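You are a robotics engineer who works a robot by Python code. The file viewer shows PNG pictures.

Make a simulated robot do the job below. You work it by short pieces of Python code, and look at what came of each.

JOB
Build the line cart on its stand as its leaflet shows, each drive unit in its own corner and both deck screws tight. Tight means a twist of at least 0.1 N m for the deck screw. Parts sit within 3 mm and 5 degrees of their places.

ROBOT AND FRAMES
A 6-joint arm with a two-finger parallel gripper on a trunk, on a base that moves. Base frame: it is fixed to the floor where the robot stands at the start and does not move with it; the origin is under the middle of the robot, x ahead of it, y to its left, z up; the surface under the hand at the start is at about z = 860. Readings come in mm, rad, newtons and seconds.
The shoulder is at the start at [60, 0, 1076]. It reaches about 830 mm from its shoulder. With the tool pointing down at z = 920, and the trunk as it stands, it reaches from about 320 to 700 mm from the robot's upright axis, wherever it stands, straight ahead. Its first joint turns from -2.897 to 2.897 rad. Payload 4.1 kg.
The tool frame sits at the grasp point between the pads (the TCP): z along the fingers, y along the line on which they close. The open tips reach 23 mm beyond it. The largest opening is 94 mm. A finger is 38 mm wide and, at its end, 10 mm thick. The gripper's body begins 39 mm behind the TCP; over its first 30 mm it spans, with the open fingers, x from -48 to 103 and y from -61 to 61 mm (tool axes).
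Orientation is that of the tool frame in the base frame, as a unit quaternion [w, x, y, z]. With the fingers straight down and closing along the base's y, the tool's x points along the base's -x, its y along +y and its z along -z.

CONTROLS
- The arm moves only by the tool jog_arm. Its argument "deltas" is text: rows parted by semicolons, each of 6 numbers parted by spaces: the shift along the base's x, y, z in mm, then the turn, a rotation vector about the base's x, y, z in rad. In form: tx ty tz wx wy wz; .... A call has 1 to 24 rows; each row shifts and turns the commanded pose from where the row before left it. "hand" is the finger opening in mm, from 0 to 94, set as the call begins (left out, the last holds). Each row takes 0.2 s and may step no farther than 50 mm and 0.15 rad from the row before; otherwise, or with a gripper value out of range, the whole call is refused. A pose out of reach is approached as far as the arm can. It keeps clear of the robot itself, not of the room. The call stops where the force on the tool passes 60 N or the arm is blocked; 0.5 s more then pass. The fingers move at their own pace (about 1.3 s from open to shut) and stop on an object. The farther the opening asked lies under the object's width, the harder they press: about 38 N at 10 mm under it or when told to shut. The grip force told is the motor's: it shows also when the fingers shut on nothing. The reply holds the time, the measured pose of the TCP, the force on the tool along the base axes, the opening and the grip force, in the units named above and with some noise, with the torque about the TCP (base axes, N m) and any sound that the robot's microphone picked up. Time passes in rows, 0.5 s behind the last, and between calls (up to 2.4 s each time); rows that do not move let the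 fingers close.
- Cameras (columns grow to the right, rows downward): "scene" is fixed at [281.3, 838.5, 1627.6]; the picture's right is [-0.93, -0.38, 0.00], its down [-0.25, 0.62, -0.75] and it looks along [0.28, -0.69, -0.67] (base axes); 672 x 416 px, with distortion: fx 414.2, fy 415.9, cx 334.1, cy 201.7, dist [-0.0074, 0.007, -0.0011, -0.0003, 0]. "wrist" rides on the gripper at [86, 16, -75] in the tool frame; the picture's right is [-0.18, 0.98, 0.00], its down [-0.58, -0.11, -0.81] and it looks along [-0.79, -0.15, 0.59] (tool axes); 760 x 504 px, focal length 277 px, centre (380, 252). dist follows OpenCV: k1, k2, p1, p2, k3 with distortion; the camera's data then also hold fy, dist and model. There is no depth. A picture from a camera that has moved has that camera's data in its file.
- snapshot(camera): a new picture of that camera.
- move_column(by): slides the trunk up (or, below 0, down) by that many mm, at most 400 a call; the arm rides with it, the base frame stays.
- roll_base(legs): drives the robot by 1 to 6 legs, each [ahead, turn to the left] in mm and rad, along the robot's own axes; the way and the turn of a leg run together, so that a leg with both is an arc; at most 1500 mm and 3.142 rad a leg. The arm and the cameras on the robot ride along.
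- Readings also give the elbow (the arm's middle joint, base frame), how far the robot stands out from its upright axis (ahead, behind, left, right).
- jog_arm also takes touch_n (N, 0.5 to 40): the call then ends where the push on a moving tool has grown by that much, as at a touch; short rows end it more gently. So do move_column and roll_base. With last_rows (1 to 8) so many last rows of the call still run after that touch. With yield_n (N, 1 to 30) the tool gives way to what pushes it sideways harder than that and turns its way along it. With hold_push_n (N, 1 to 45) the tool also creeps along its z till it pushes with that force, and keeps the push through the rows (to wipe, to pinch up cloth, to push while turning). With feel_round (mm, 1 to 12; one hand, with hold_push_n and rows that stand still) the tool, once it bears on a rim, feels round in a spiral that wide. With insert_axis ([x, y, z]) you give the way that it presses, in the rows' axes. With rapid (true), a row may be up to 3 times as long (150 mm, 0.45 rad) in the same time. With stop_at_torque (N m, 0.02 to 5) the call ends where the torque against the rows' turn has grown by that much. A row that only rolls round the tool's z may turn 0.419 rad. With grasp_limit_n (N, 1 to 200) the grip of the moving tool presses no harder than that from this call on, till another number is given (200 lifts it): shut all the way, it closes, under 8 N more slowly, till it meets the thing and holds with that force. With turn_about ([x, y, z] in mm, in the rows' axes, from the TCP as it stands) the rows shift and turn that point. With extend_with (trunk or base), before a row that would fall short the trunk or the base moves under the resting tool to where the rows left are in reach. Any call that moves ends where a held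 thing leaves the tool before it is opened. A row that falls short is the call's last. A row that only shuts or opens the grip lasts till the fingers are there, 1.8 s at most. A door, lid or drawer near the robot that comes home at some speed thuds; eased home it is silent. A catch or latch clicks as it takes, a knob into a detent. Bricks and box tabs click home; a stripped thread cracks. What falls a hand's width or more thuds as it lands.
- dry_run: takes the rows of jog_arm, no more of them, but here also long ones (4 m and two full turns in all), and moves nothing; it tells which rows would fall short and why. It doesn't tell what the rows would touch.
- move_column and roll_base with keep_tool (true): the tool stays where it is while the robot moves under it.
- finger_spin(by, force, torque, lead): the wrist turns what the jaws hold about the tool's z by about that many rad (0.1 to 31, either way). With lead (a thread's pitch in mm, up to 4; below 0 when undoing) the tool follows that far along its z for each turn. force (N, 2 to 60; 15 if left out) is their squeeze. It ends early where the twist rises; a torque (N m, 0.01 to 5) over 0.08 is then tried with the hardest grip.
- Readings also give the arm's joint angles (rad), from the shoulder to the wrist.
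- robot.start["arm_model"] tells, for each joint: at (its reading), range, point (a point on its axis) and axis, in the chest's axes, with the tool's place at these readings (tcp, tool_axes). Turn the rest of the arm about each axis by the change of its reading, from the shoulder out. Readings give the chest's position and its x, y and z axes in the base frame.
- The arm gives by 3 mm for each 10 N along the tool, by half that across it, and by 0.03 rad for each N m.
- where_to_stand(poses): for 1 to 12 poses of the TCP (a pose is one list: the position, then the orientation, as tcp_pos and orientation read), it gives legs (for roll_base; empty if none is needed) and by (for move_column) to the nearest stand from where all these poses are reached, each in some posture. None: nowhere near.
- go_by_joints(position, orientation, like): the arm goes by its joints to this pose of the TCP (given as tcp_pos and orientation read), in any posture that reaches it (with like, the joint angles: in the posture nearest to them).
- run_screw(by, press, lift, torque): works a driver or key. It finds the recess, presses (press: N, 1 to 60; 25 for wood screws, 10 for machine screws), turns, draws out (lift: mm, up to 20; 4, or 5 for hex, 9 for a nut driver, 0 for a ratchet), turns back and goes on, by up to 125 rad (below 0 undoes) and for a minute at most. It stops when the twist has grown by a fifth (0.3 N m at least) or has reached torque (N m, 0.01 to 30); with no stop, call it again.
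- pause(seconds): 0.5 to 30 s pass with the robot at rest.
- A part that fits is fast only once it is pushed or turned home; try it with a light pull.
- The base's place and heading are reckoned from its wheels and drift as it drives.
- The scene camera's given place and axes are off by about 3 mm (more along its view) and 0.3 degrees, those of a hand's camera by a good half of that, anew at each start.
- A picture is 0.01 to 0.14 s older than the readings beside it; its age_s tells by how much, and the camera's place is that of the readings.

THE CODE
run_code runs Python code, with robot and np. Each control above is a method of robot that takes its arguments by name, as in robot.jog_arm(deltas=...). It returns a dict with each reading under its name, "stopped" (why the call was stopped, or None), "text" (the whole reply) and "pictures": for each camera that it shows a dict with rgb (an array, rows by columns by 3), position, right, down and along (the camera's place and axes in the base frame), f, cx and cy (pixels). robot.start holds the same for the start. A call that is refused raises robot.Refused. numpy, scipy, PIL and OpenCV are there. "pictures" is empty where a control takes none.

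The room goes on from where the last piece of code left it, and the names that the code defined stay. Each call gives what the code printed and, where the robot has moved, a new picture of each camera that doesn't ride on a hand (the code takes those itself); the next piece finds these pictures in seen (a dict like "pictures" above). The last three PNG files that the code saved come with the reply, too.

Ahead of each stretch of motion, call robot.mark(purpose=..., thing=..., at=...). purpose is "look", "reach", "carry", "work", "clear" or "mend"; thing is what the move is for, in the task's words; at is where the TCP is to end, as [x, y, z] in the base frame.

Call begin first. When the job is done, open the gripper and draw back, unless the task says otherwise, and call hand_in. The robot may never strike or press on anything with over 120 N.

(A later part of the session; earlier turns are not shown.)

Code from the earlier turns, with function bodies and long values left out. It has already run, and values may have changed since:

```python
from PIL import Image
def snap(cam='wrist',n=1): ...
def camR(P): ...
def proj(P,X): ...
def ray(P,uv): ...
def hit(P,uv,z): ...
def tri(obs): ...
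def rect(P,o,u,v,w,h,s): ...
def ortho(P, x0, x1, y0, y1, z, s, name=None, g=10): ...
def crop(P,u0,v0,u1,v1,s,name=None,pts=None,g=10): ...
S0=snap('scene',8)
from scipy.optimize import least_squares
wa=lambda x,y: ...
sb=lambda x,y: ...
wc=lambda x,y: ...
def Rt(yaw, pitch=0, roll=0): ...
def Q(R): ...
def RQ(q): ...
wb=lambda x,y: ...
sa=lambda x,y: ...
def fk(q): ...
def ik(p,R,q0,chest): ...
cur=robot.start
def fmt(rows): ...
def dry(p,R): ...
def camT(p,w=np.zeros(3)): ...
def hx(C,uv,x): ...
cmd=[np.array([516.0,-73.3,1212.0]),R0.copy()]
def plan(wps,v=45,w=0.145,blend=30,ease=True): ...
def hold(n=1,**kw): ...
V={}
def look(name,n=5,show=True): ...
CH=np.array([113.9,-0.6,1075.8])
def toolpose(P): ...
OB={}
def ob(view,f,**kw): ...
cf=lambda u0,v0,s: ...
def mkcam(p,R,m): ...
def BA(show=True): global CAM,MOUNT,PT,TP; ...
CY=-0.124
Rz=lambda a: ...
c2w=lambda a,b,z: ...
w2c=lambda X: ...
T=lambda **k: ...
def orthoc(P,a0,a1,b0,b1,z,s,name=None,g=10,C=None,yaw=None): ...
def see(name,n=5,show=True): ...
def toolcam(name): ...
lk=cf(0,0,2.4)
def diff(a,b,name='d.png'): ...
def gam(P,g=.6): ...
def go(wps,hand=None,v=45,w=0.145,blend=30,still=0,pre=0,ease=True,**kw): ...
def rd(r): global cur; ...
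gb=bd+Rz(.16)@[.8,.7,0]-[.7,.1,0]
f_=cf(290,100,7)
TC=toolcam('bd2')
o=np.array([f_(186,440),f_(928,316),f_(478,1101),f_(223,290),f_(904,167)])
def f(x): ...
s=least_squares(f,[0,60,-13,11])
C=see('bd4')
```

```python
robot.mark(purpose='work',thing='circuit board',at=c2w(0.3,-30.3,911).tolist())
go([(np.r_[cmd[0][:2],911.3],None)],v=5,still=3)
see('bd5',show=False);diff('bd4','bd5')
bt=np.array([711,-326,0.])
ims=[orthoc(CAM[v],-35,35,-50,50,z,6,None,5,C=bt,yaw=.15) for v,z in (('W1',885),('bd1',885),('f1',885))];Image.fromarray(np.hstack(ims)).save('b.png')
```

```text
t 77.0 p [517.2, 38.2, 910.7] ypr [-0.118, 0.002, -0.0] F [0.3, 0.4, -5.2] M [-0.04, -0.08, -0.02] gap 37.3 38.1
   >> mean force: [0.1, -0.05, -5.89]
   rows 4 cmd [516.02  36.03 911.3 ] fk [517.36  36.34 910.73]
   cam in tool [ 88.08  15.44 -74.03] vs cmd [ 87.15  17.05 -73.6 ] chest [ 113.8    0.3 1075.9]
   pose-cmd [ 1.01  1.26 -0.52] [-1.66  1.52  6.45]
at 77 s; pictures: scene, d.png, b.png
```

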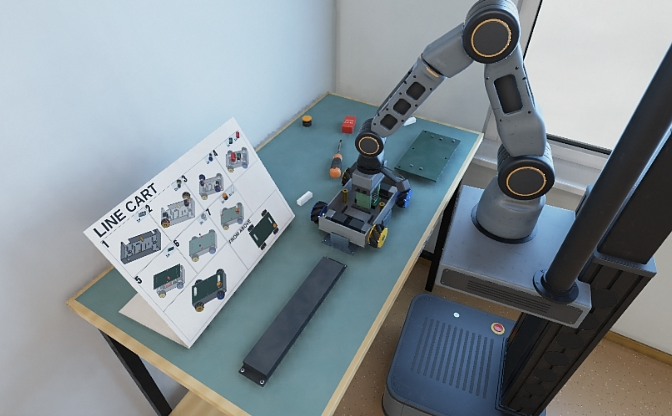

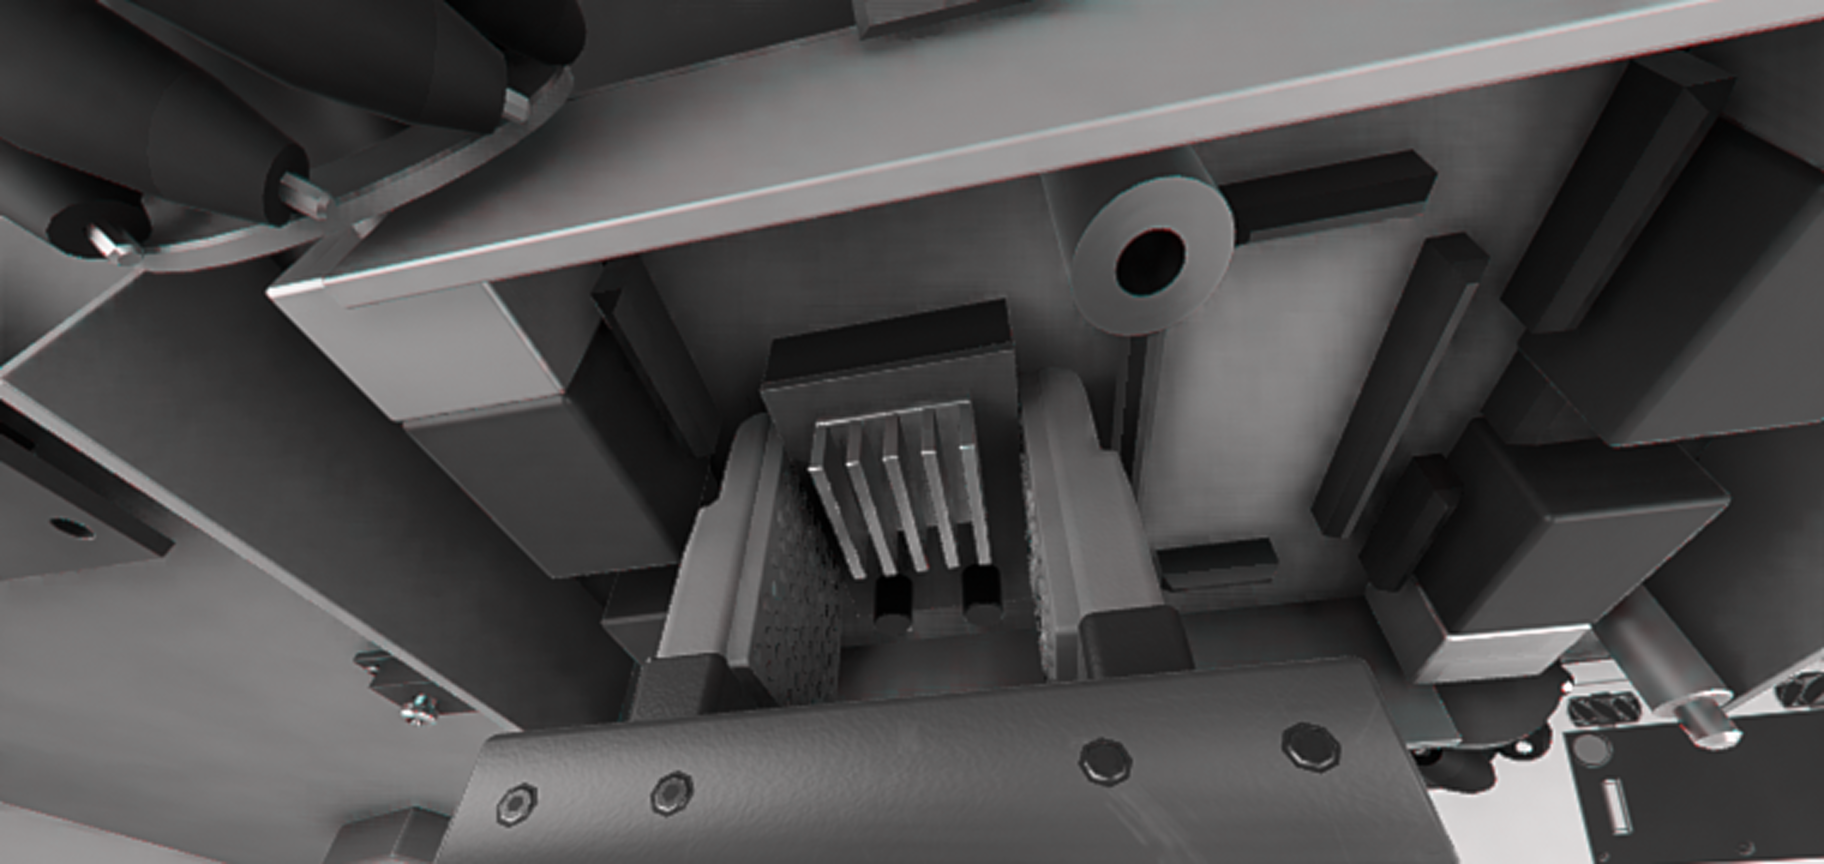

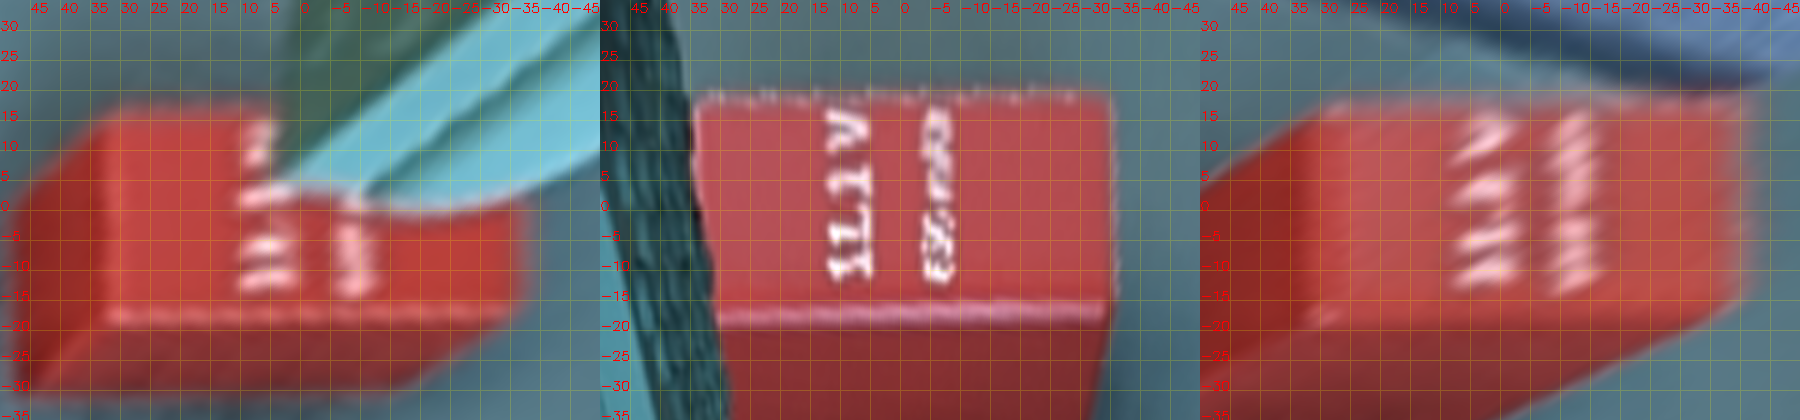

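```python
robot.mark(purpose='clear',thing='circuit board',at=c2w(0,-31,975).tolist())
go([(np.r_[cmd[0][:2],910],None)],hand=45,still=1)
bt=np.array([711,-326.5,0.]);by=.165+np.pi/2
robot.mark(purpose='reach',thing='battery',at=[711,-326.5,893.5])
go([(np.r_[cmd[0][:2],980],None),(bt+[-5,5,975],Rt(by)),(bt+[0,0,935],None)],blend=[18,25],w=.2,v=38,rapid=True)
C=see('bt1');orthoc(C,-45,45,-45,45,884,10,'a.png',C=bt,yaw=by,g=5);
```

```text
t 77.8 p [517.3, 38.1, 911.3] ypr [-0.128, -0.0, -0.002] F [0.3, -0.8, 0.3] M [-0.02, 0.01, 0.01] gap 45.3 0.0
   >> heard: pop
   rows 2 cmd [516.02  36.03 910.  ] fk [518.06  36.41 911.49]
t 81.4 p [711.4, -324.7, 937.3] ypr [1.735, -0.002, 0.004] F [0.5, -0.2, 0.1] M [0.01, 0.0, 0.02] gap 45.3 0.1
   rows 15 cmd [ 711.  -326.5  935. ] fk [ 711.53 -326.5   935.61]
   cam in tool [ 87.38  17.84 -72.88] vs cmd [ 85.79  16.92 -75.1 ] chest [ 113.5    0.2 1076. ]
   pose-cmd [-0.06  1.15  1.41] [ 1.48  3.55 -2.49]
at 81 s; pictures: scene, look.png, a.png
```

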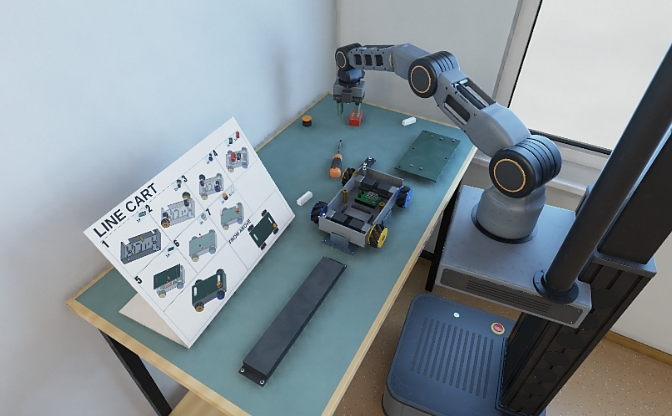

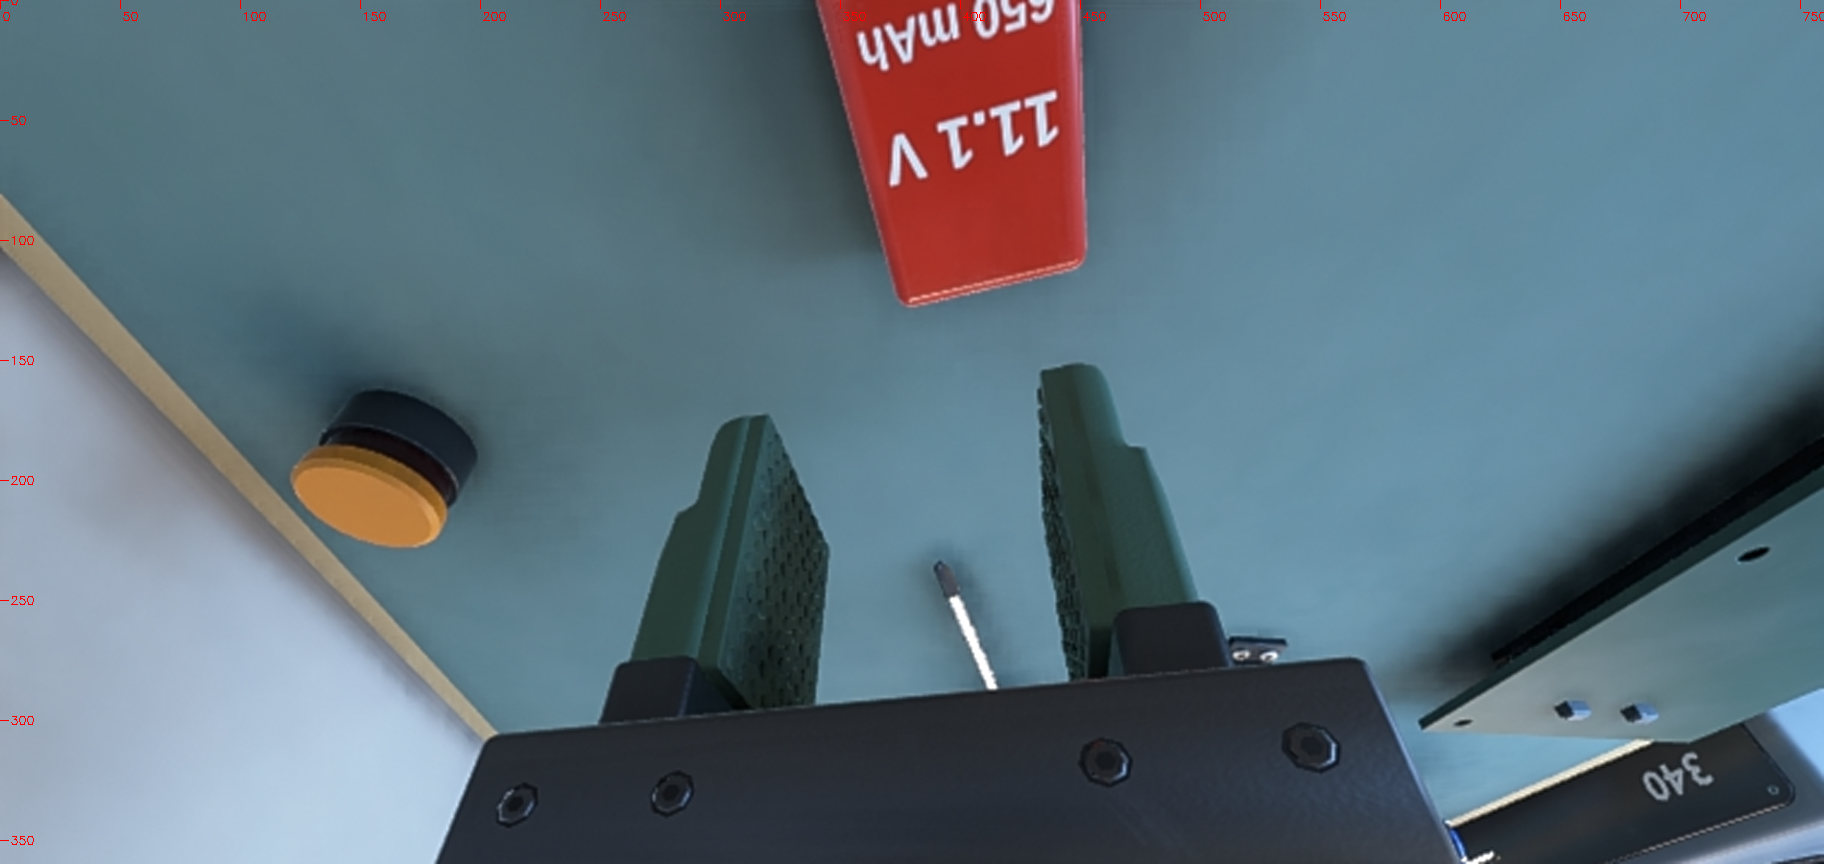

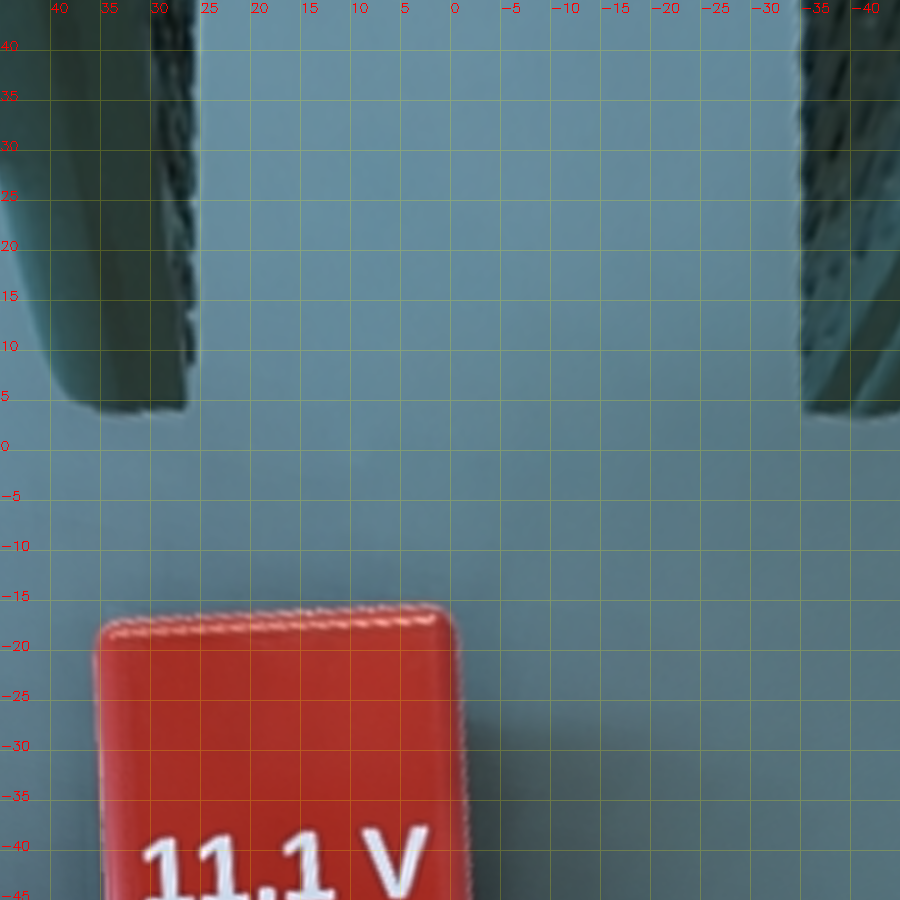

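```python
def scene(n=6):
    P=snap('scene',n);return dict(CAM['S'],rgb=P['rgb'])
S1=scene()
Image.fromarray(np.hstack([crop(S0,290,100,470,260,5),crop(S1,290,100,470,260,5)])).save('b.png')
bt2=bt+Rz(by)@[-51,15.5,0];by2=by+.052;print(bt2,by2)
Image.fromarray(np.hstack([orthoc(CAM['bt1'],-45,45,-45,45,884,9,None,C=bt2,yaw=by2,g=5),orthoc(S1,-45,45,-45,45,884,9,None,C=bt2,yaw=by2,g=5)])).save('a.png')
crop(gam(V['bt1']),560,160,760,340,8,'c.png')
print(dry(bt2+[0,0,893],Rt(by2)),ik(bt2+[0,0,893],Rt(by2),cur['joint angles'],CH))
```

```text
[ 704.09 -379.35    0.  ] 1.7877963267948966
every row is in reach (array([ 0.62,  1.39,  0.  ,  0.36,  0.  ,  1.39, -2.41]), np.float64(1.5303825365158678e-12))
at 81 s; pictures: scene, b.png, a.png, c.png
```

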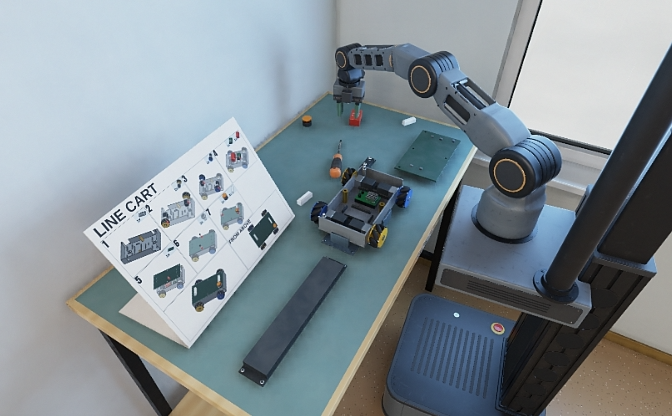

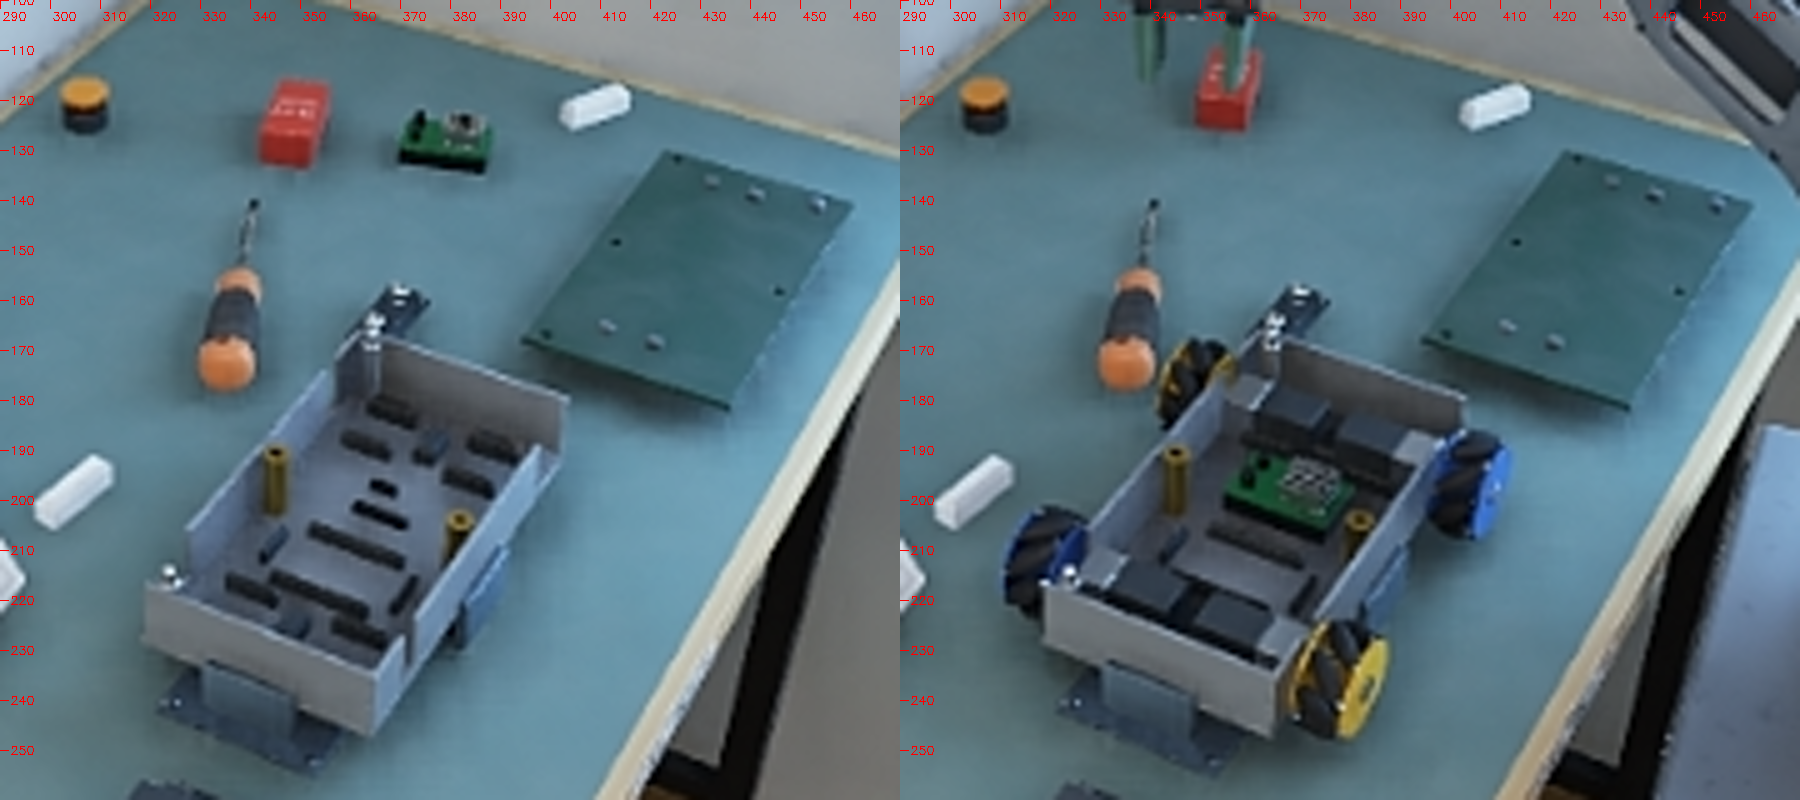

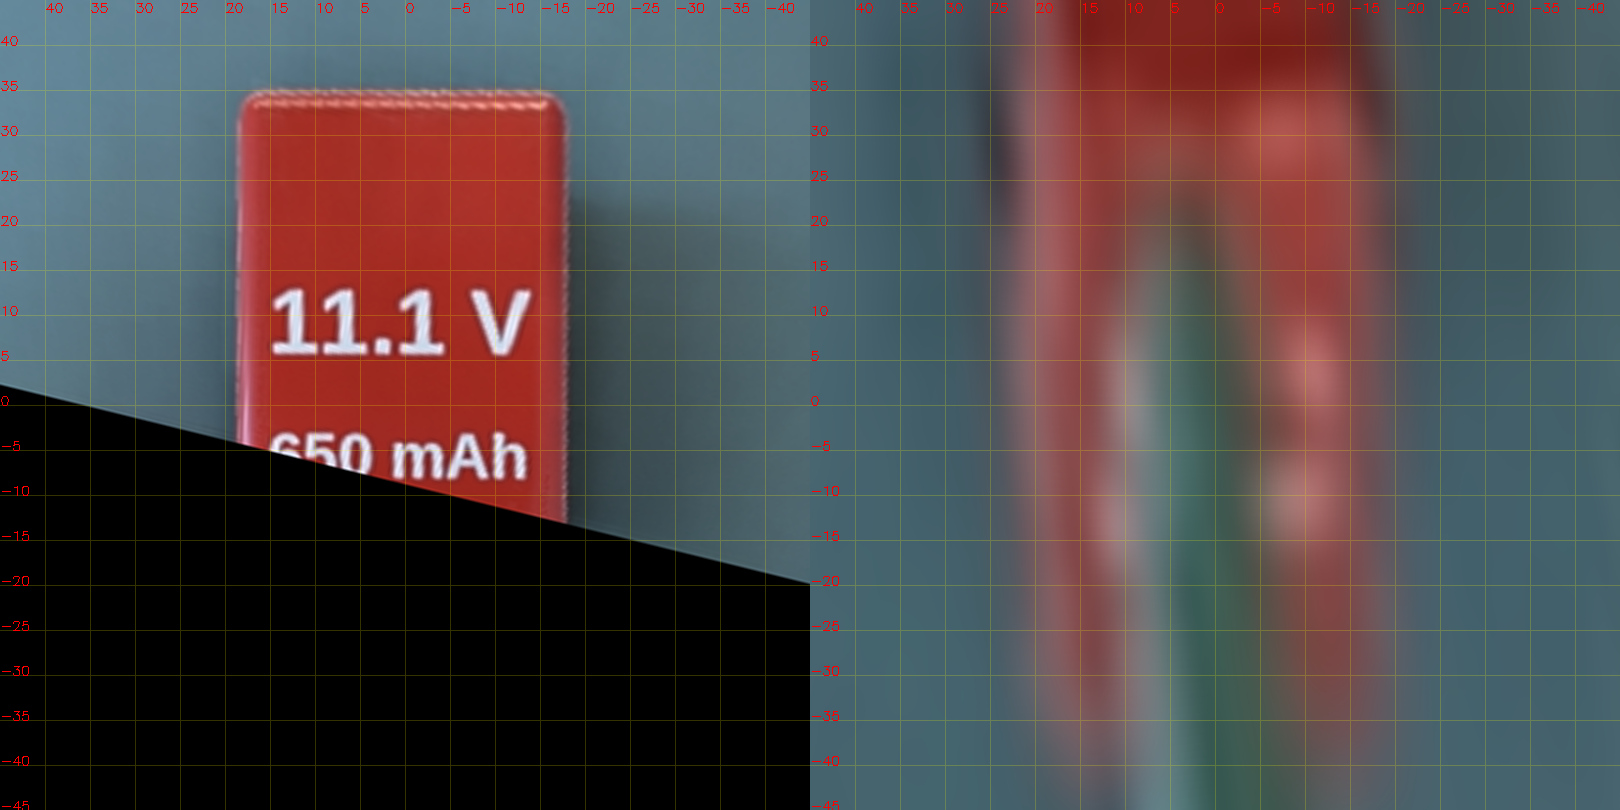

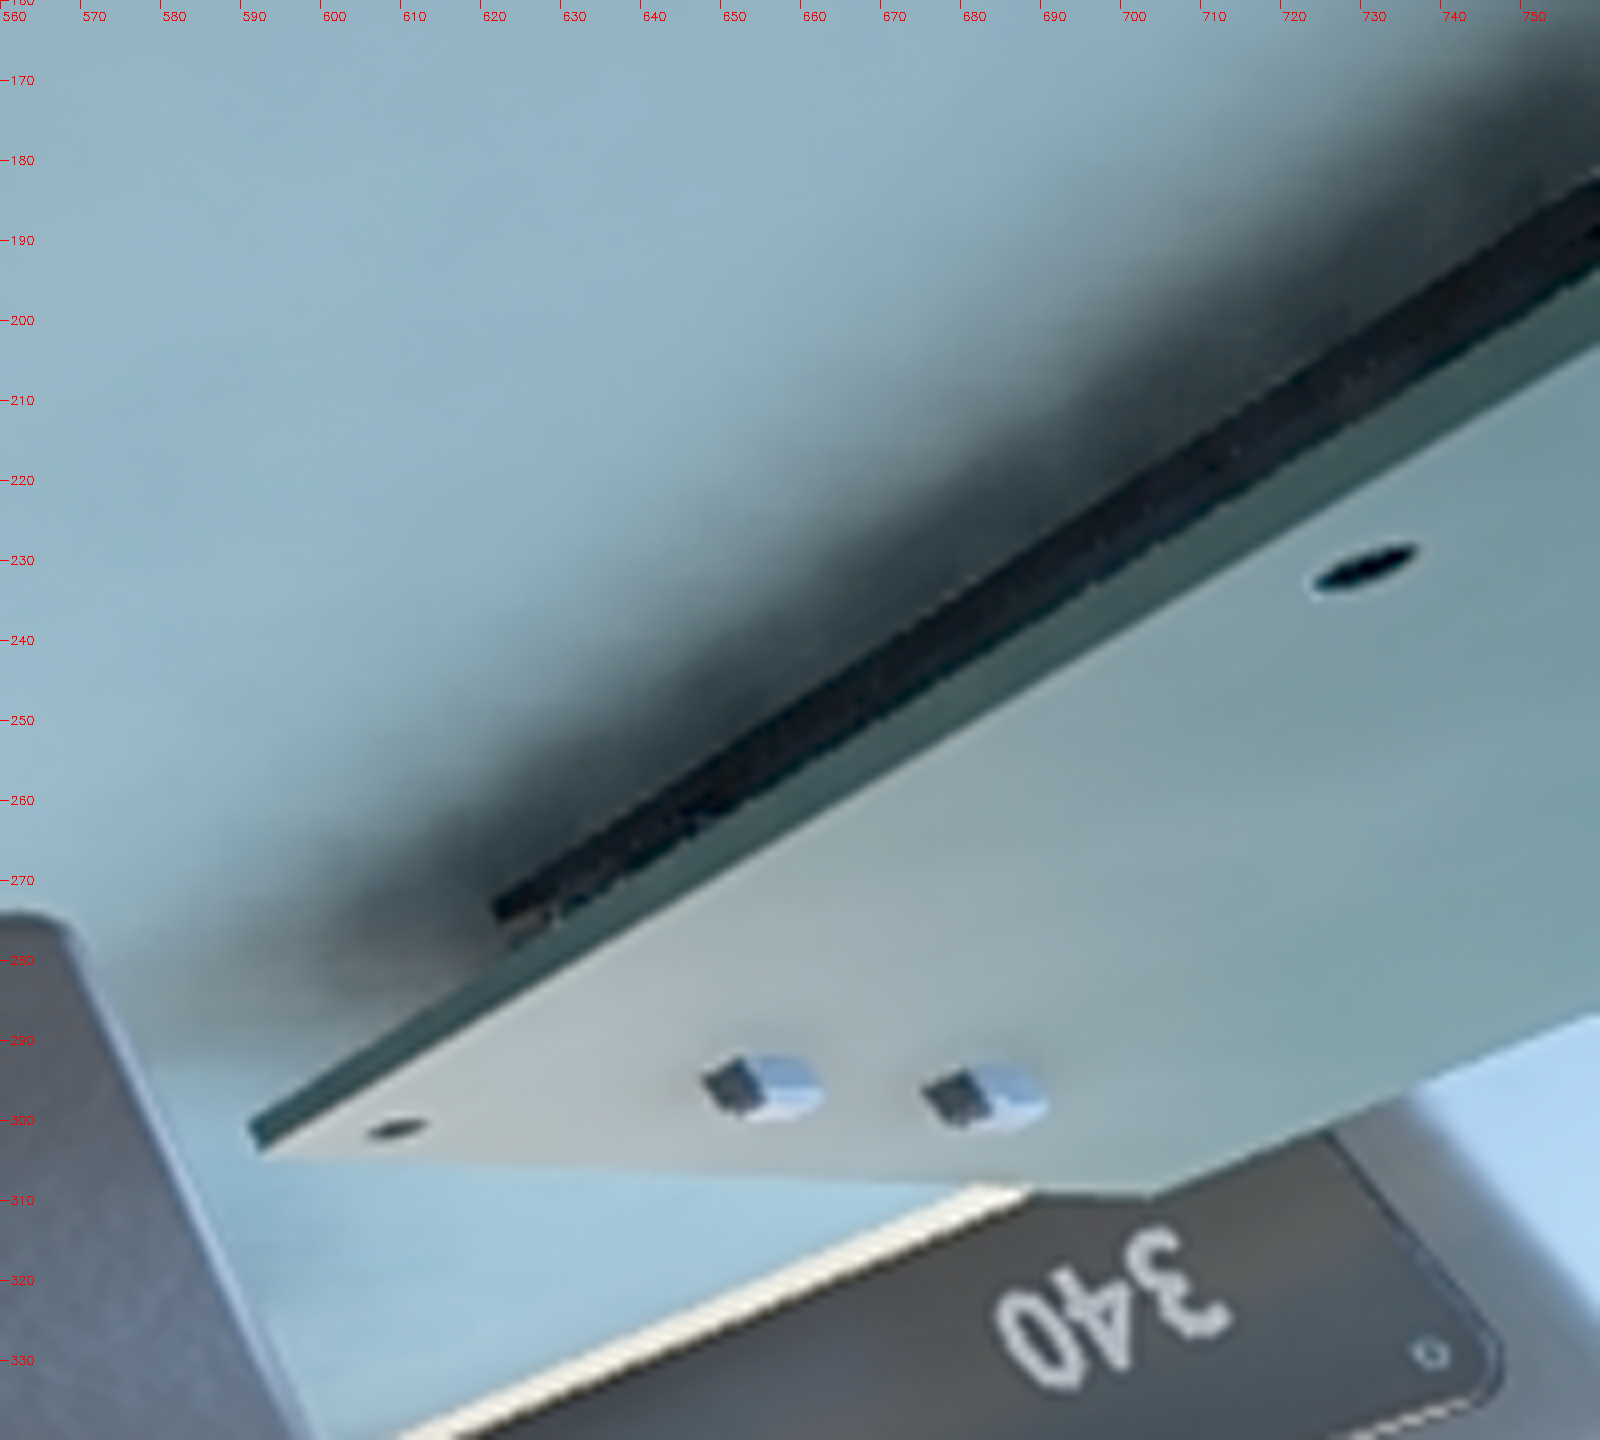

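```python
by2-=.003;gt=bt2+[-.3,-1.2,0]
robot.mark(purpose='reach',thing='battery',at=[gt[0],gt[1],893])
go([(gt+[0,0,928],Rt(by2)),(gt+[0,0,915],None)],hand=50,v=25,blend=8)
C=see('bt2',show=False);orthoc(C,-45,45,-45,45,884,9,'a.png',C=bt2,yaw=by2,g=5);print((TP['bt2'][0]-bt2)@Rz(by2))
```

```text
t 82.6 p [703.1, -378.4, 915.3] ypr [1.786, -0.003, 0.003] F [-1.0, 0.2, -0.7] M [0.0, 0.01, -0.02] gap 50.4 0.1
   rows 4 cmd [ 703.79 -380.55  915.  ] fk [ 704.2  -379.95  908.39]
   cam in tool [ 86.46  18.02 -73.22] vs cmd [ 84.46  17.93 -73.3 ] chest [ 112.8    0.9 1082.4]
   pose-cmd [-0.98  1.84 -2.21] [ 2.82  3.7  -0.16]
[  0.9    1.11 912.79]
at 83 s; pictures: scene, a.png
```

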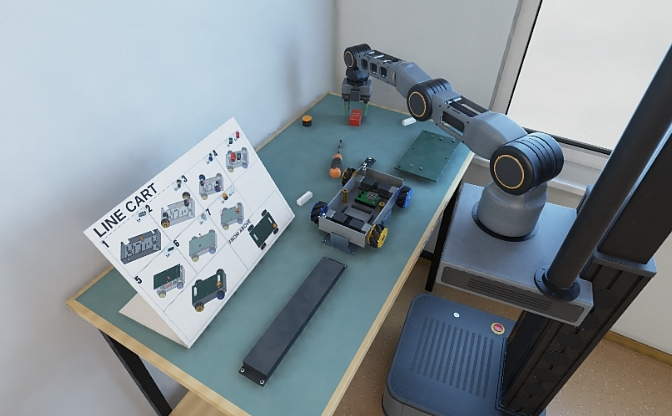

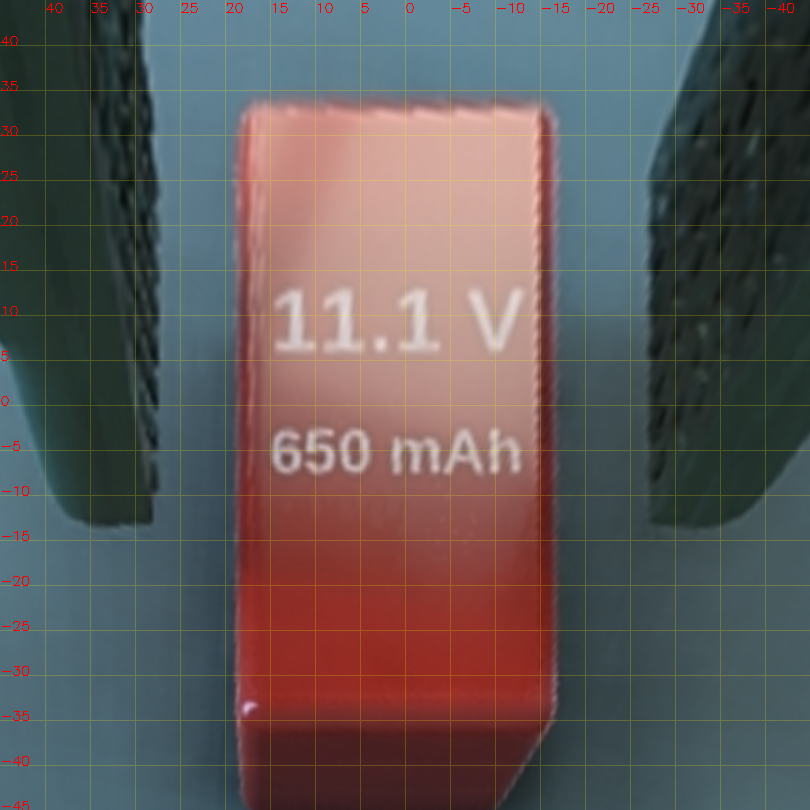

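```python
for P in V.values(): P.setdefault('ch',CH.copy())
_rd=rd
def rd(r):
    if abs(r['chest position'][2]-CH[2])>1.6: CH[2]=r['chest position'][2]
    return _rd(r)
_look=look
def look(name,n=5,show=True):
    P=_look(name,n,show);P['ch']=CH.copy();return P
CH[1]=0.2
go([(gt+[0,-.8,893],None)],v=15)
hold(1,hand=0)
C=see('bt3');print(TP['bt3'][0]);dz=884-TP['bt3'][0][2];ortho(toolcam('bt3'),-55,45,-40,40,dz,10,'b.png',5);
```

```text
t 83.7 p [705.1, -378.8, 893.7] ypr [1.786, 0.0, 0.0] F [-0.2, 0.0, -0.4] M [0.0, -0.01, -0.02] gap 50.4 0.1
   rows 2 cmd [ 703.79 -381.35  893.  ] fk [ 704.64 -379.46  892.95]
t 84.8 p [705.0, -378.9, 893.7] ypr [1.786, 0.0, 0.0] F [-0.8, 0.3, 0.4] M [-0.01, 0.01, -0.02] gap 35.3 37.8
   >> mean force: [-0.23, -0.02, 0.23]
   cam in tool [ 87.18  17.95 -73.9 ] vs cmd [ 85.06  16.12 -74.6 ] chest [ 113.8    0.4 1080.4]
   pose-cmd [0.62 2.16 0.44] [-0.38  0.06 -0.24]
[ 704.41 -379.2   893.44]
at 85 s; pictures: scene, look.png, b.png
```

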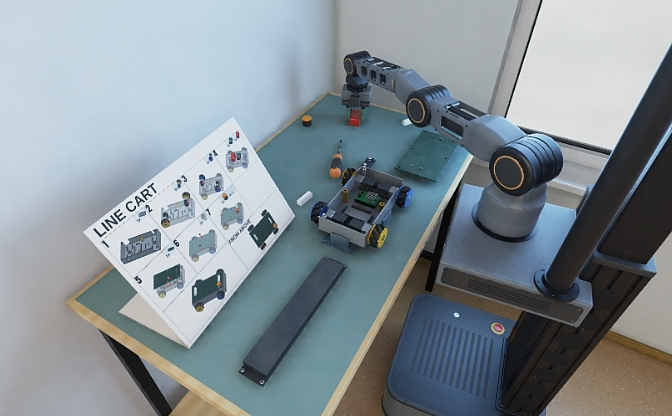

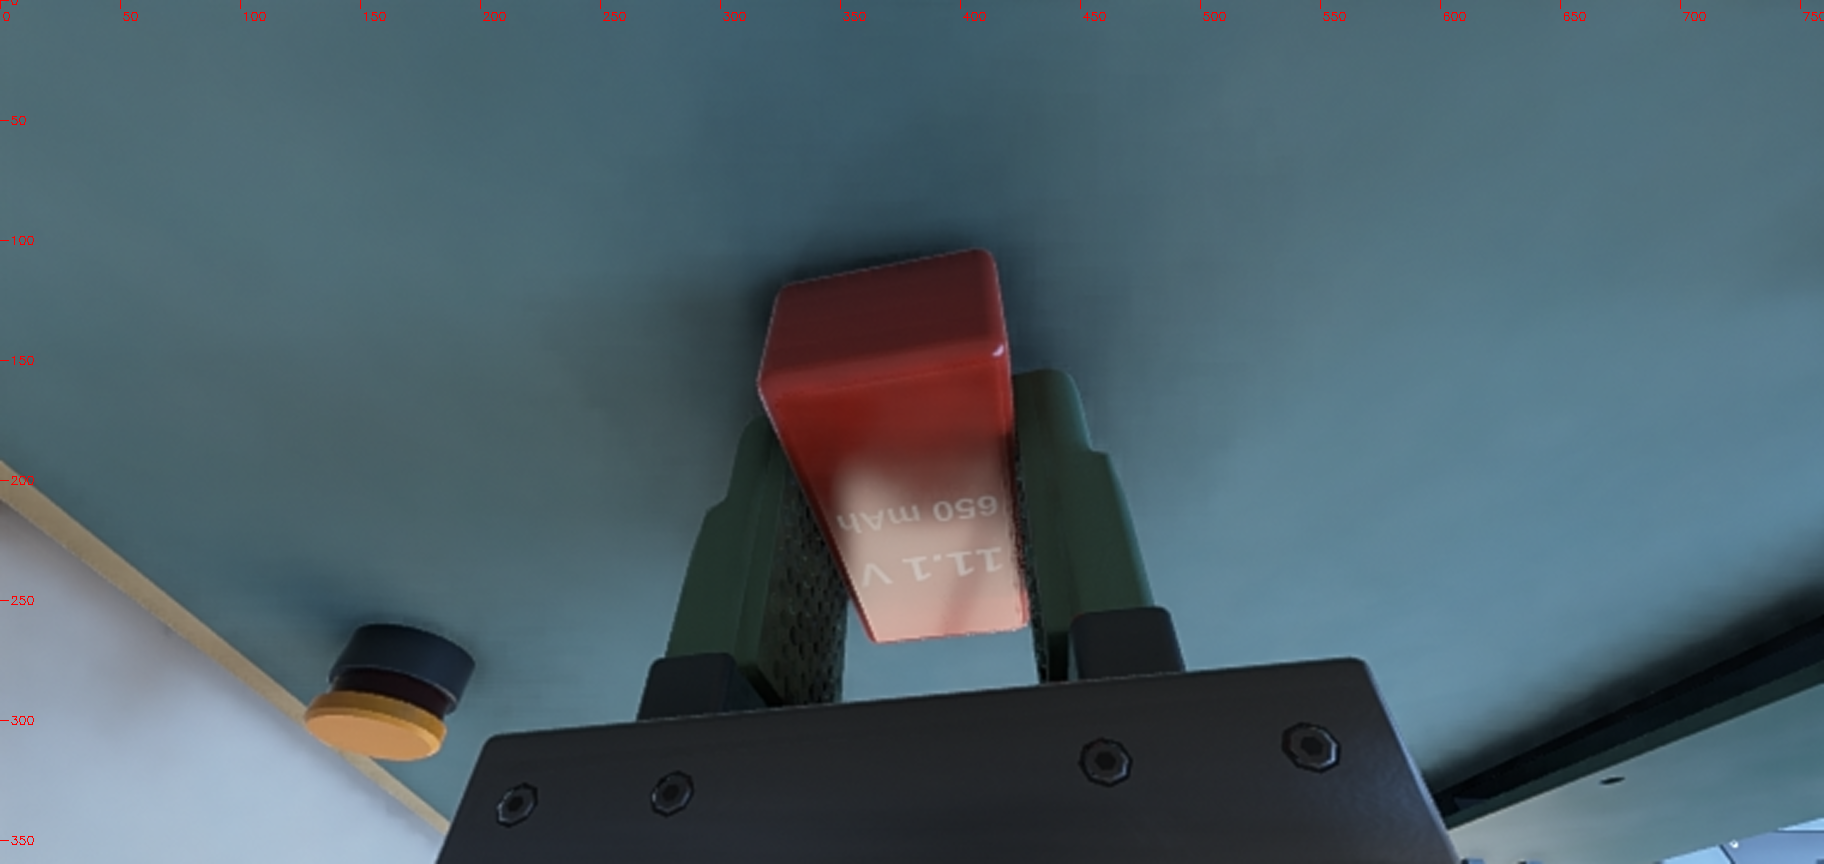

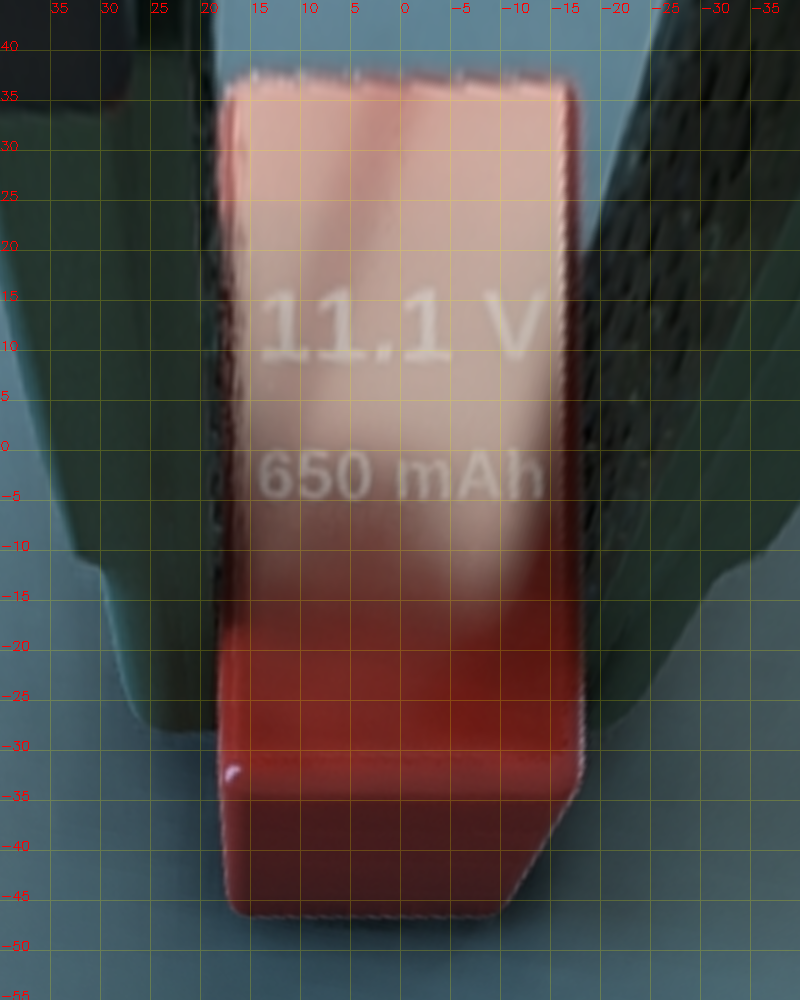

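```python
robot.mark(purpose='carry',thing='battery',at=c2w(0,30,919).tolist())
go([(gt+[-2,1,915],None),(gt+[-35,45,985],Rt(by2-.2)),(c2w(-.3,29,992),Rt(CY)),(c2w(-.3,29,975),None)],blend=[10,35,8],w=.2,v=36,rapid=True)
C=see('bt4');print(w2c(TP['bt4'][0]));orthoc(C,-70,70,-100,130,924.2,7,'a.png');orthoc(C,-45,45,-70,10,899.2,9,'b.png',g=5);
```

```text
t 88.9 p [522.6, 98.8, 976.0] ypr [-0.124, 0.002, -0.0] F [0.5, 0.5, -0.9] M [0.02, -0.02, 0.0] gap 35.3 38.9
   rows 18 cmd [523.09  96.01 975.  ] fk [523.64  97.48 975.32]
   cam in tool [ 87.32  14.51 -74.03] vs cmd [ 88.    17.23 -75.2 ] chest [ 113.6    0.6 1080.5]
   pose-cmd [-0.13  1.78  0.86] [-0.47  0.8  -0.33]
[ -0.65  30.75 975.86]
at 89 s; pictures: scene, look.png, a.png, b.png
```

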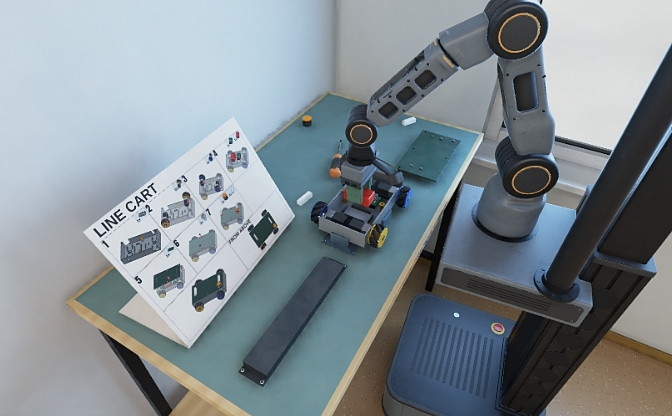

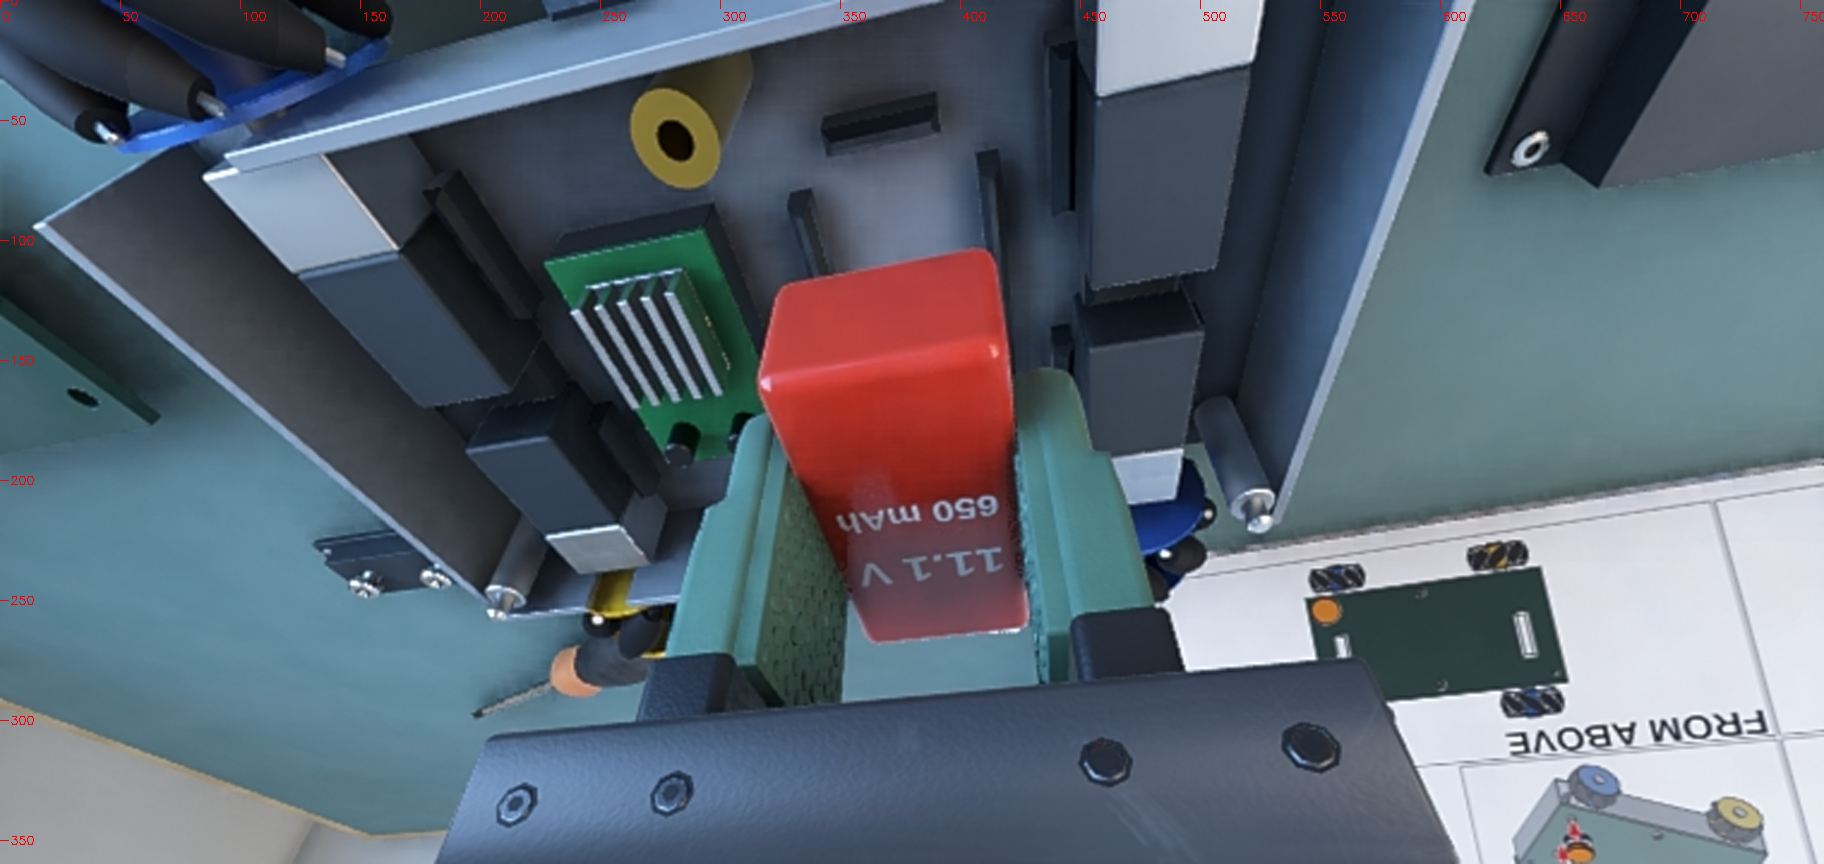

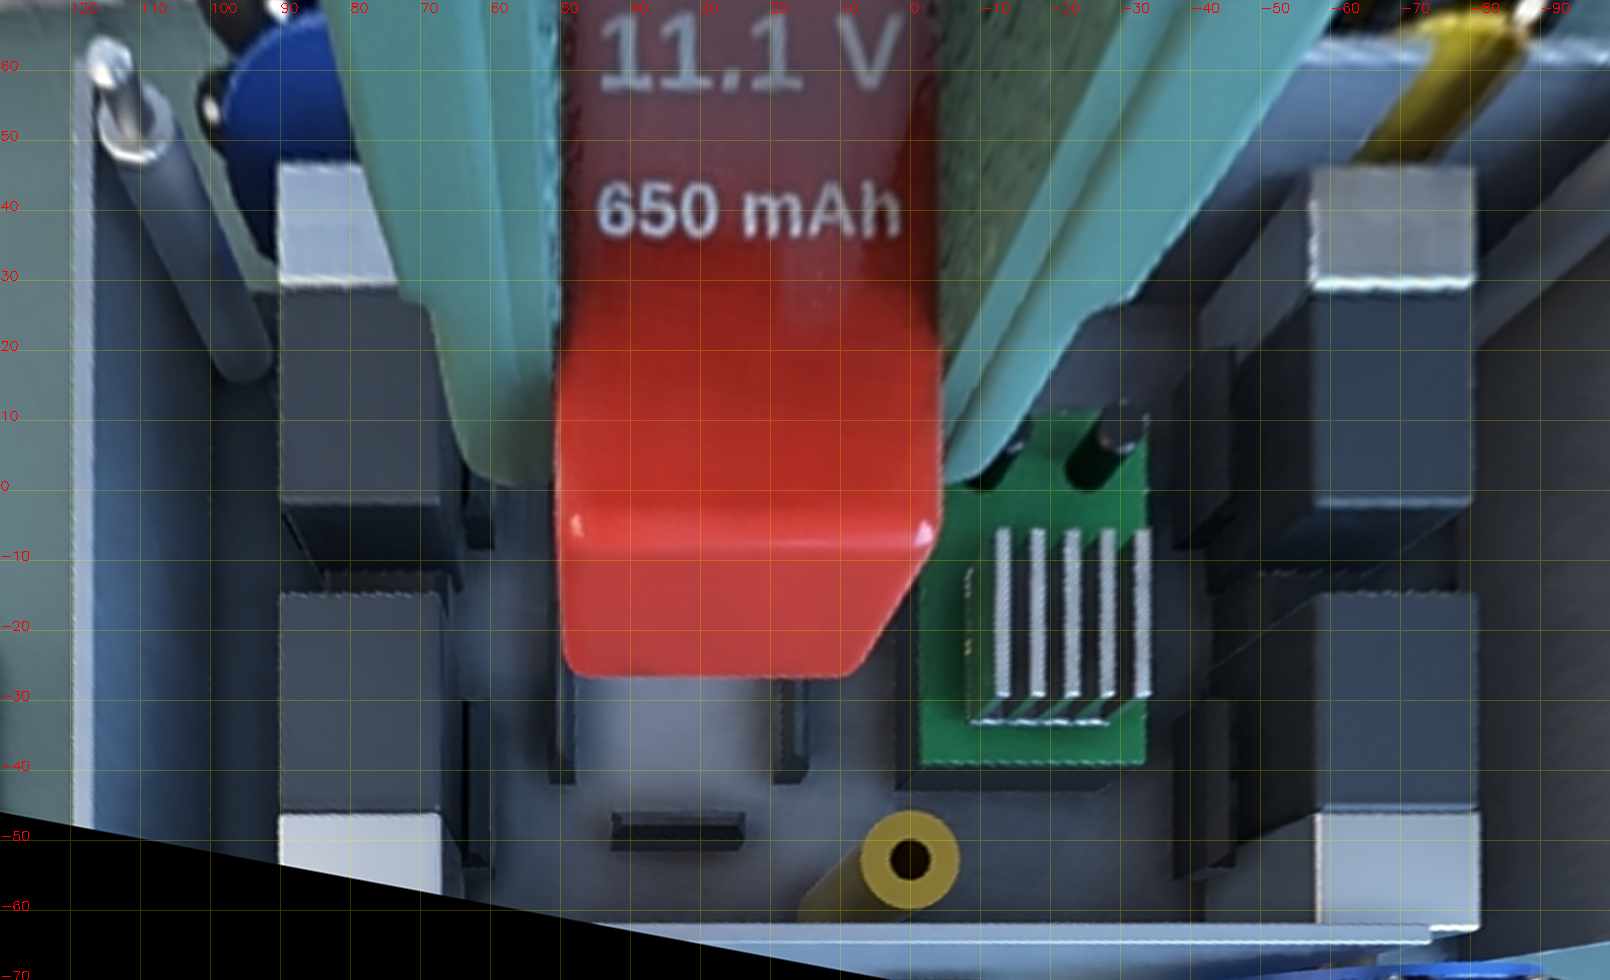

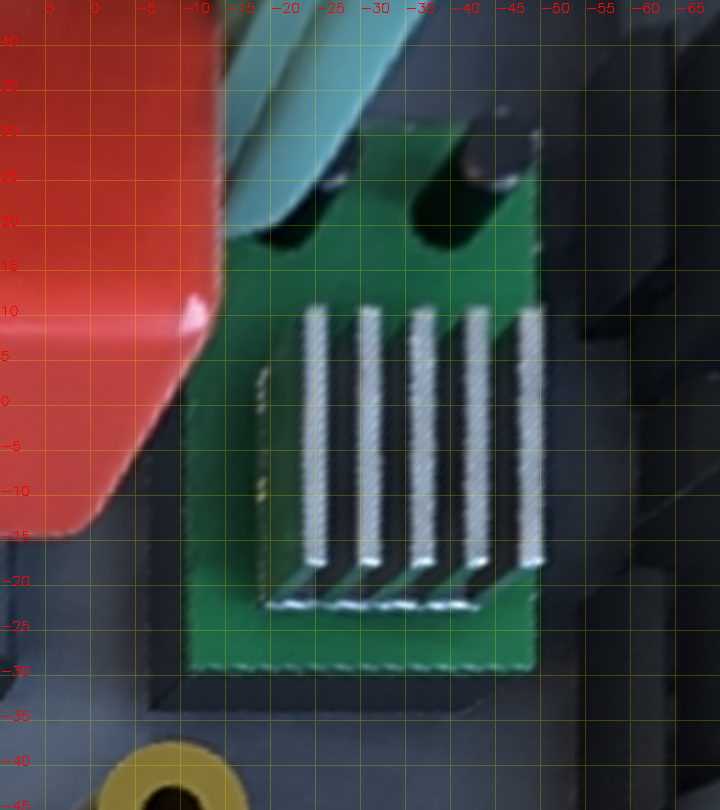

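```python
go([(c2w(.3,28.4,965),None),(c2w(.3,28.4,938),None)],v=14,blend=4)
go([(c2w(.3,28.4,914.5),None)],v=5,touch_n=14,ease=False)
C=see('bt5');print(w2c(TP['bt5'][0]));orthoc(C,-60,50,-70,100,885.7,8,'b.png',g=5);
```

```text
t 90.1 p [524.4, 97.3, 940.2] ypr [-0.122, 0.002, -0.0] F [1.0, -0.8, -1.0] M [-0.02, 0.01, -0.01] gap 35.3 37.8
   rows 4 cmd [523.61  95.34 938.  ] fk [525.12  96.79 939.28]
t 91.4 p [524.7, 97.7, 918.3] ypr [-0.122, 0.0, 0.002] F [-1.3, -1.2, 9.7] M [0.0, 0.05, 0.02] gap 35.3 38.3
   rows 5 cmd [523.61  95.34 914.5 ] fk [524.94  96.2  917.9 ]
   cam in tool [ 87.02  15.47 -74.56] vs cmd [ 86.25  17.62 -78.4 ] chest [ 112.9    1.8 1080.8]
   pose-cmd [1.27 1.56 3.89] [0.81 0.28 0.89]
[  1.37  30.11 918.39]
at 91 s; pictures: scene, look.png, b.png
```

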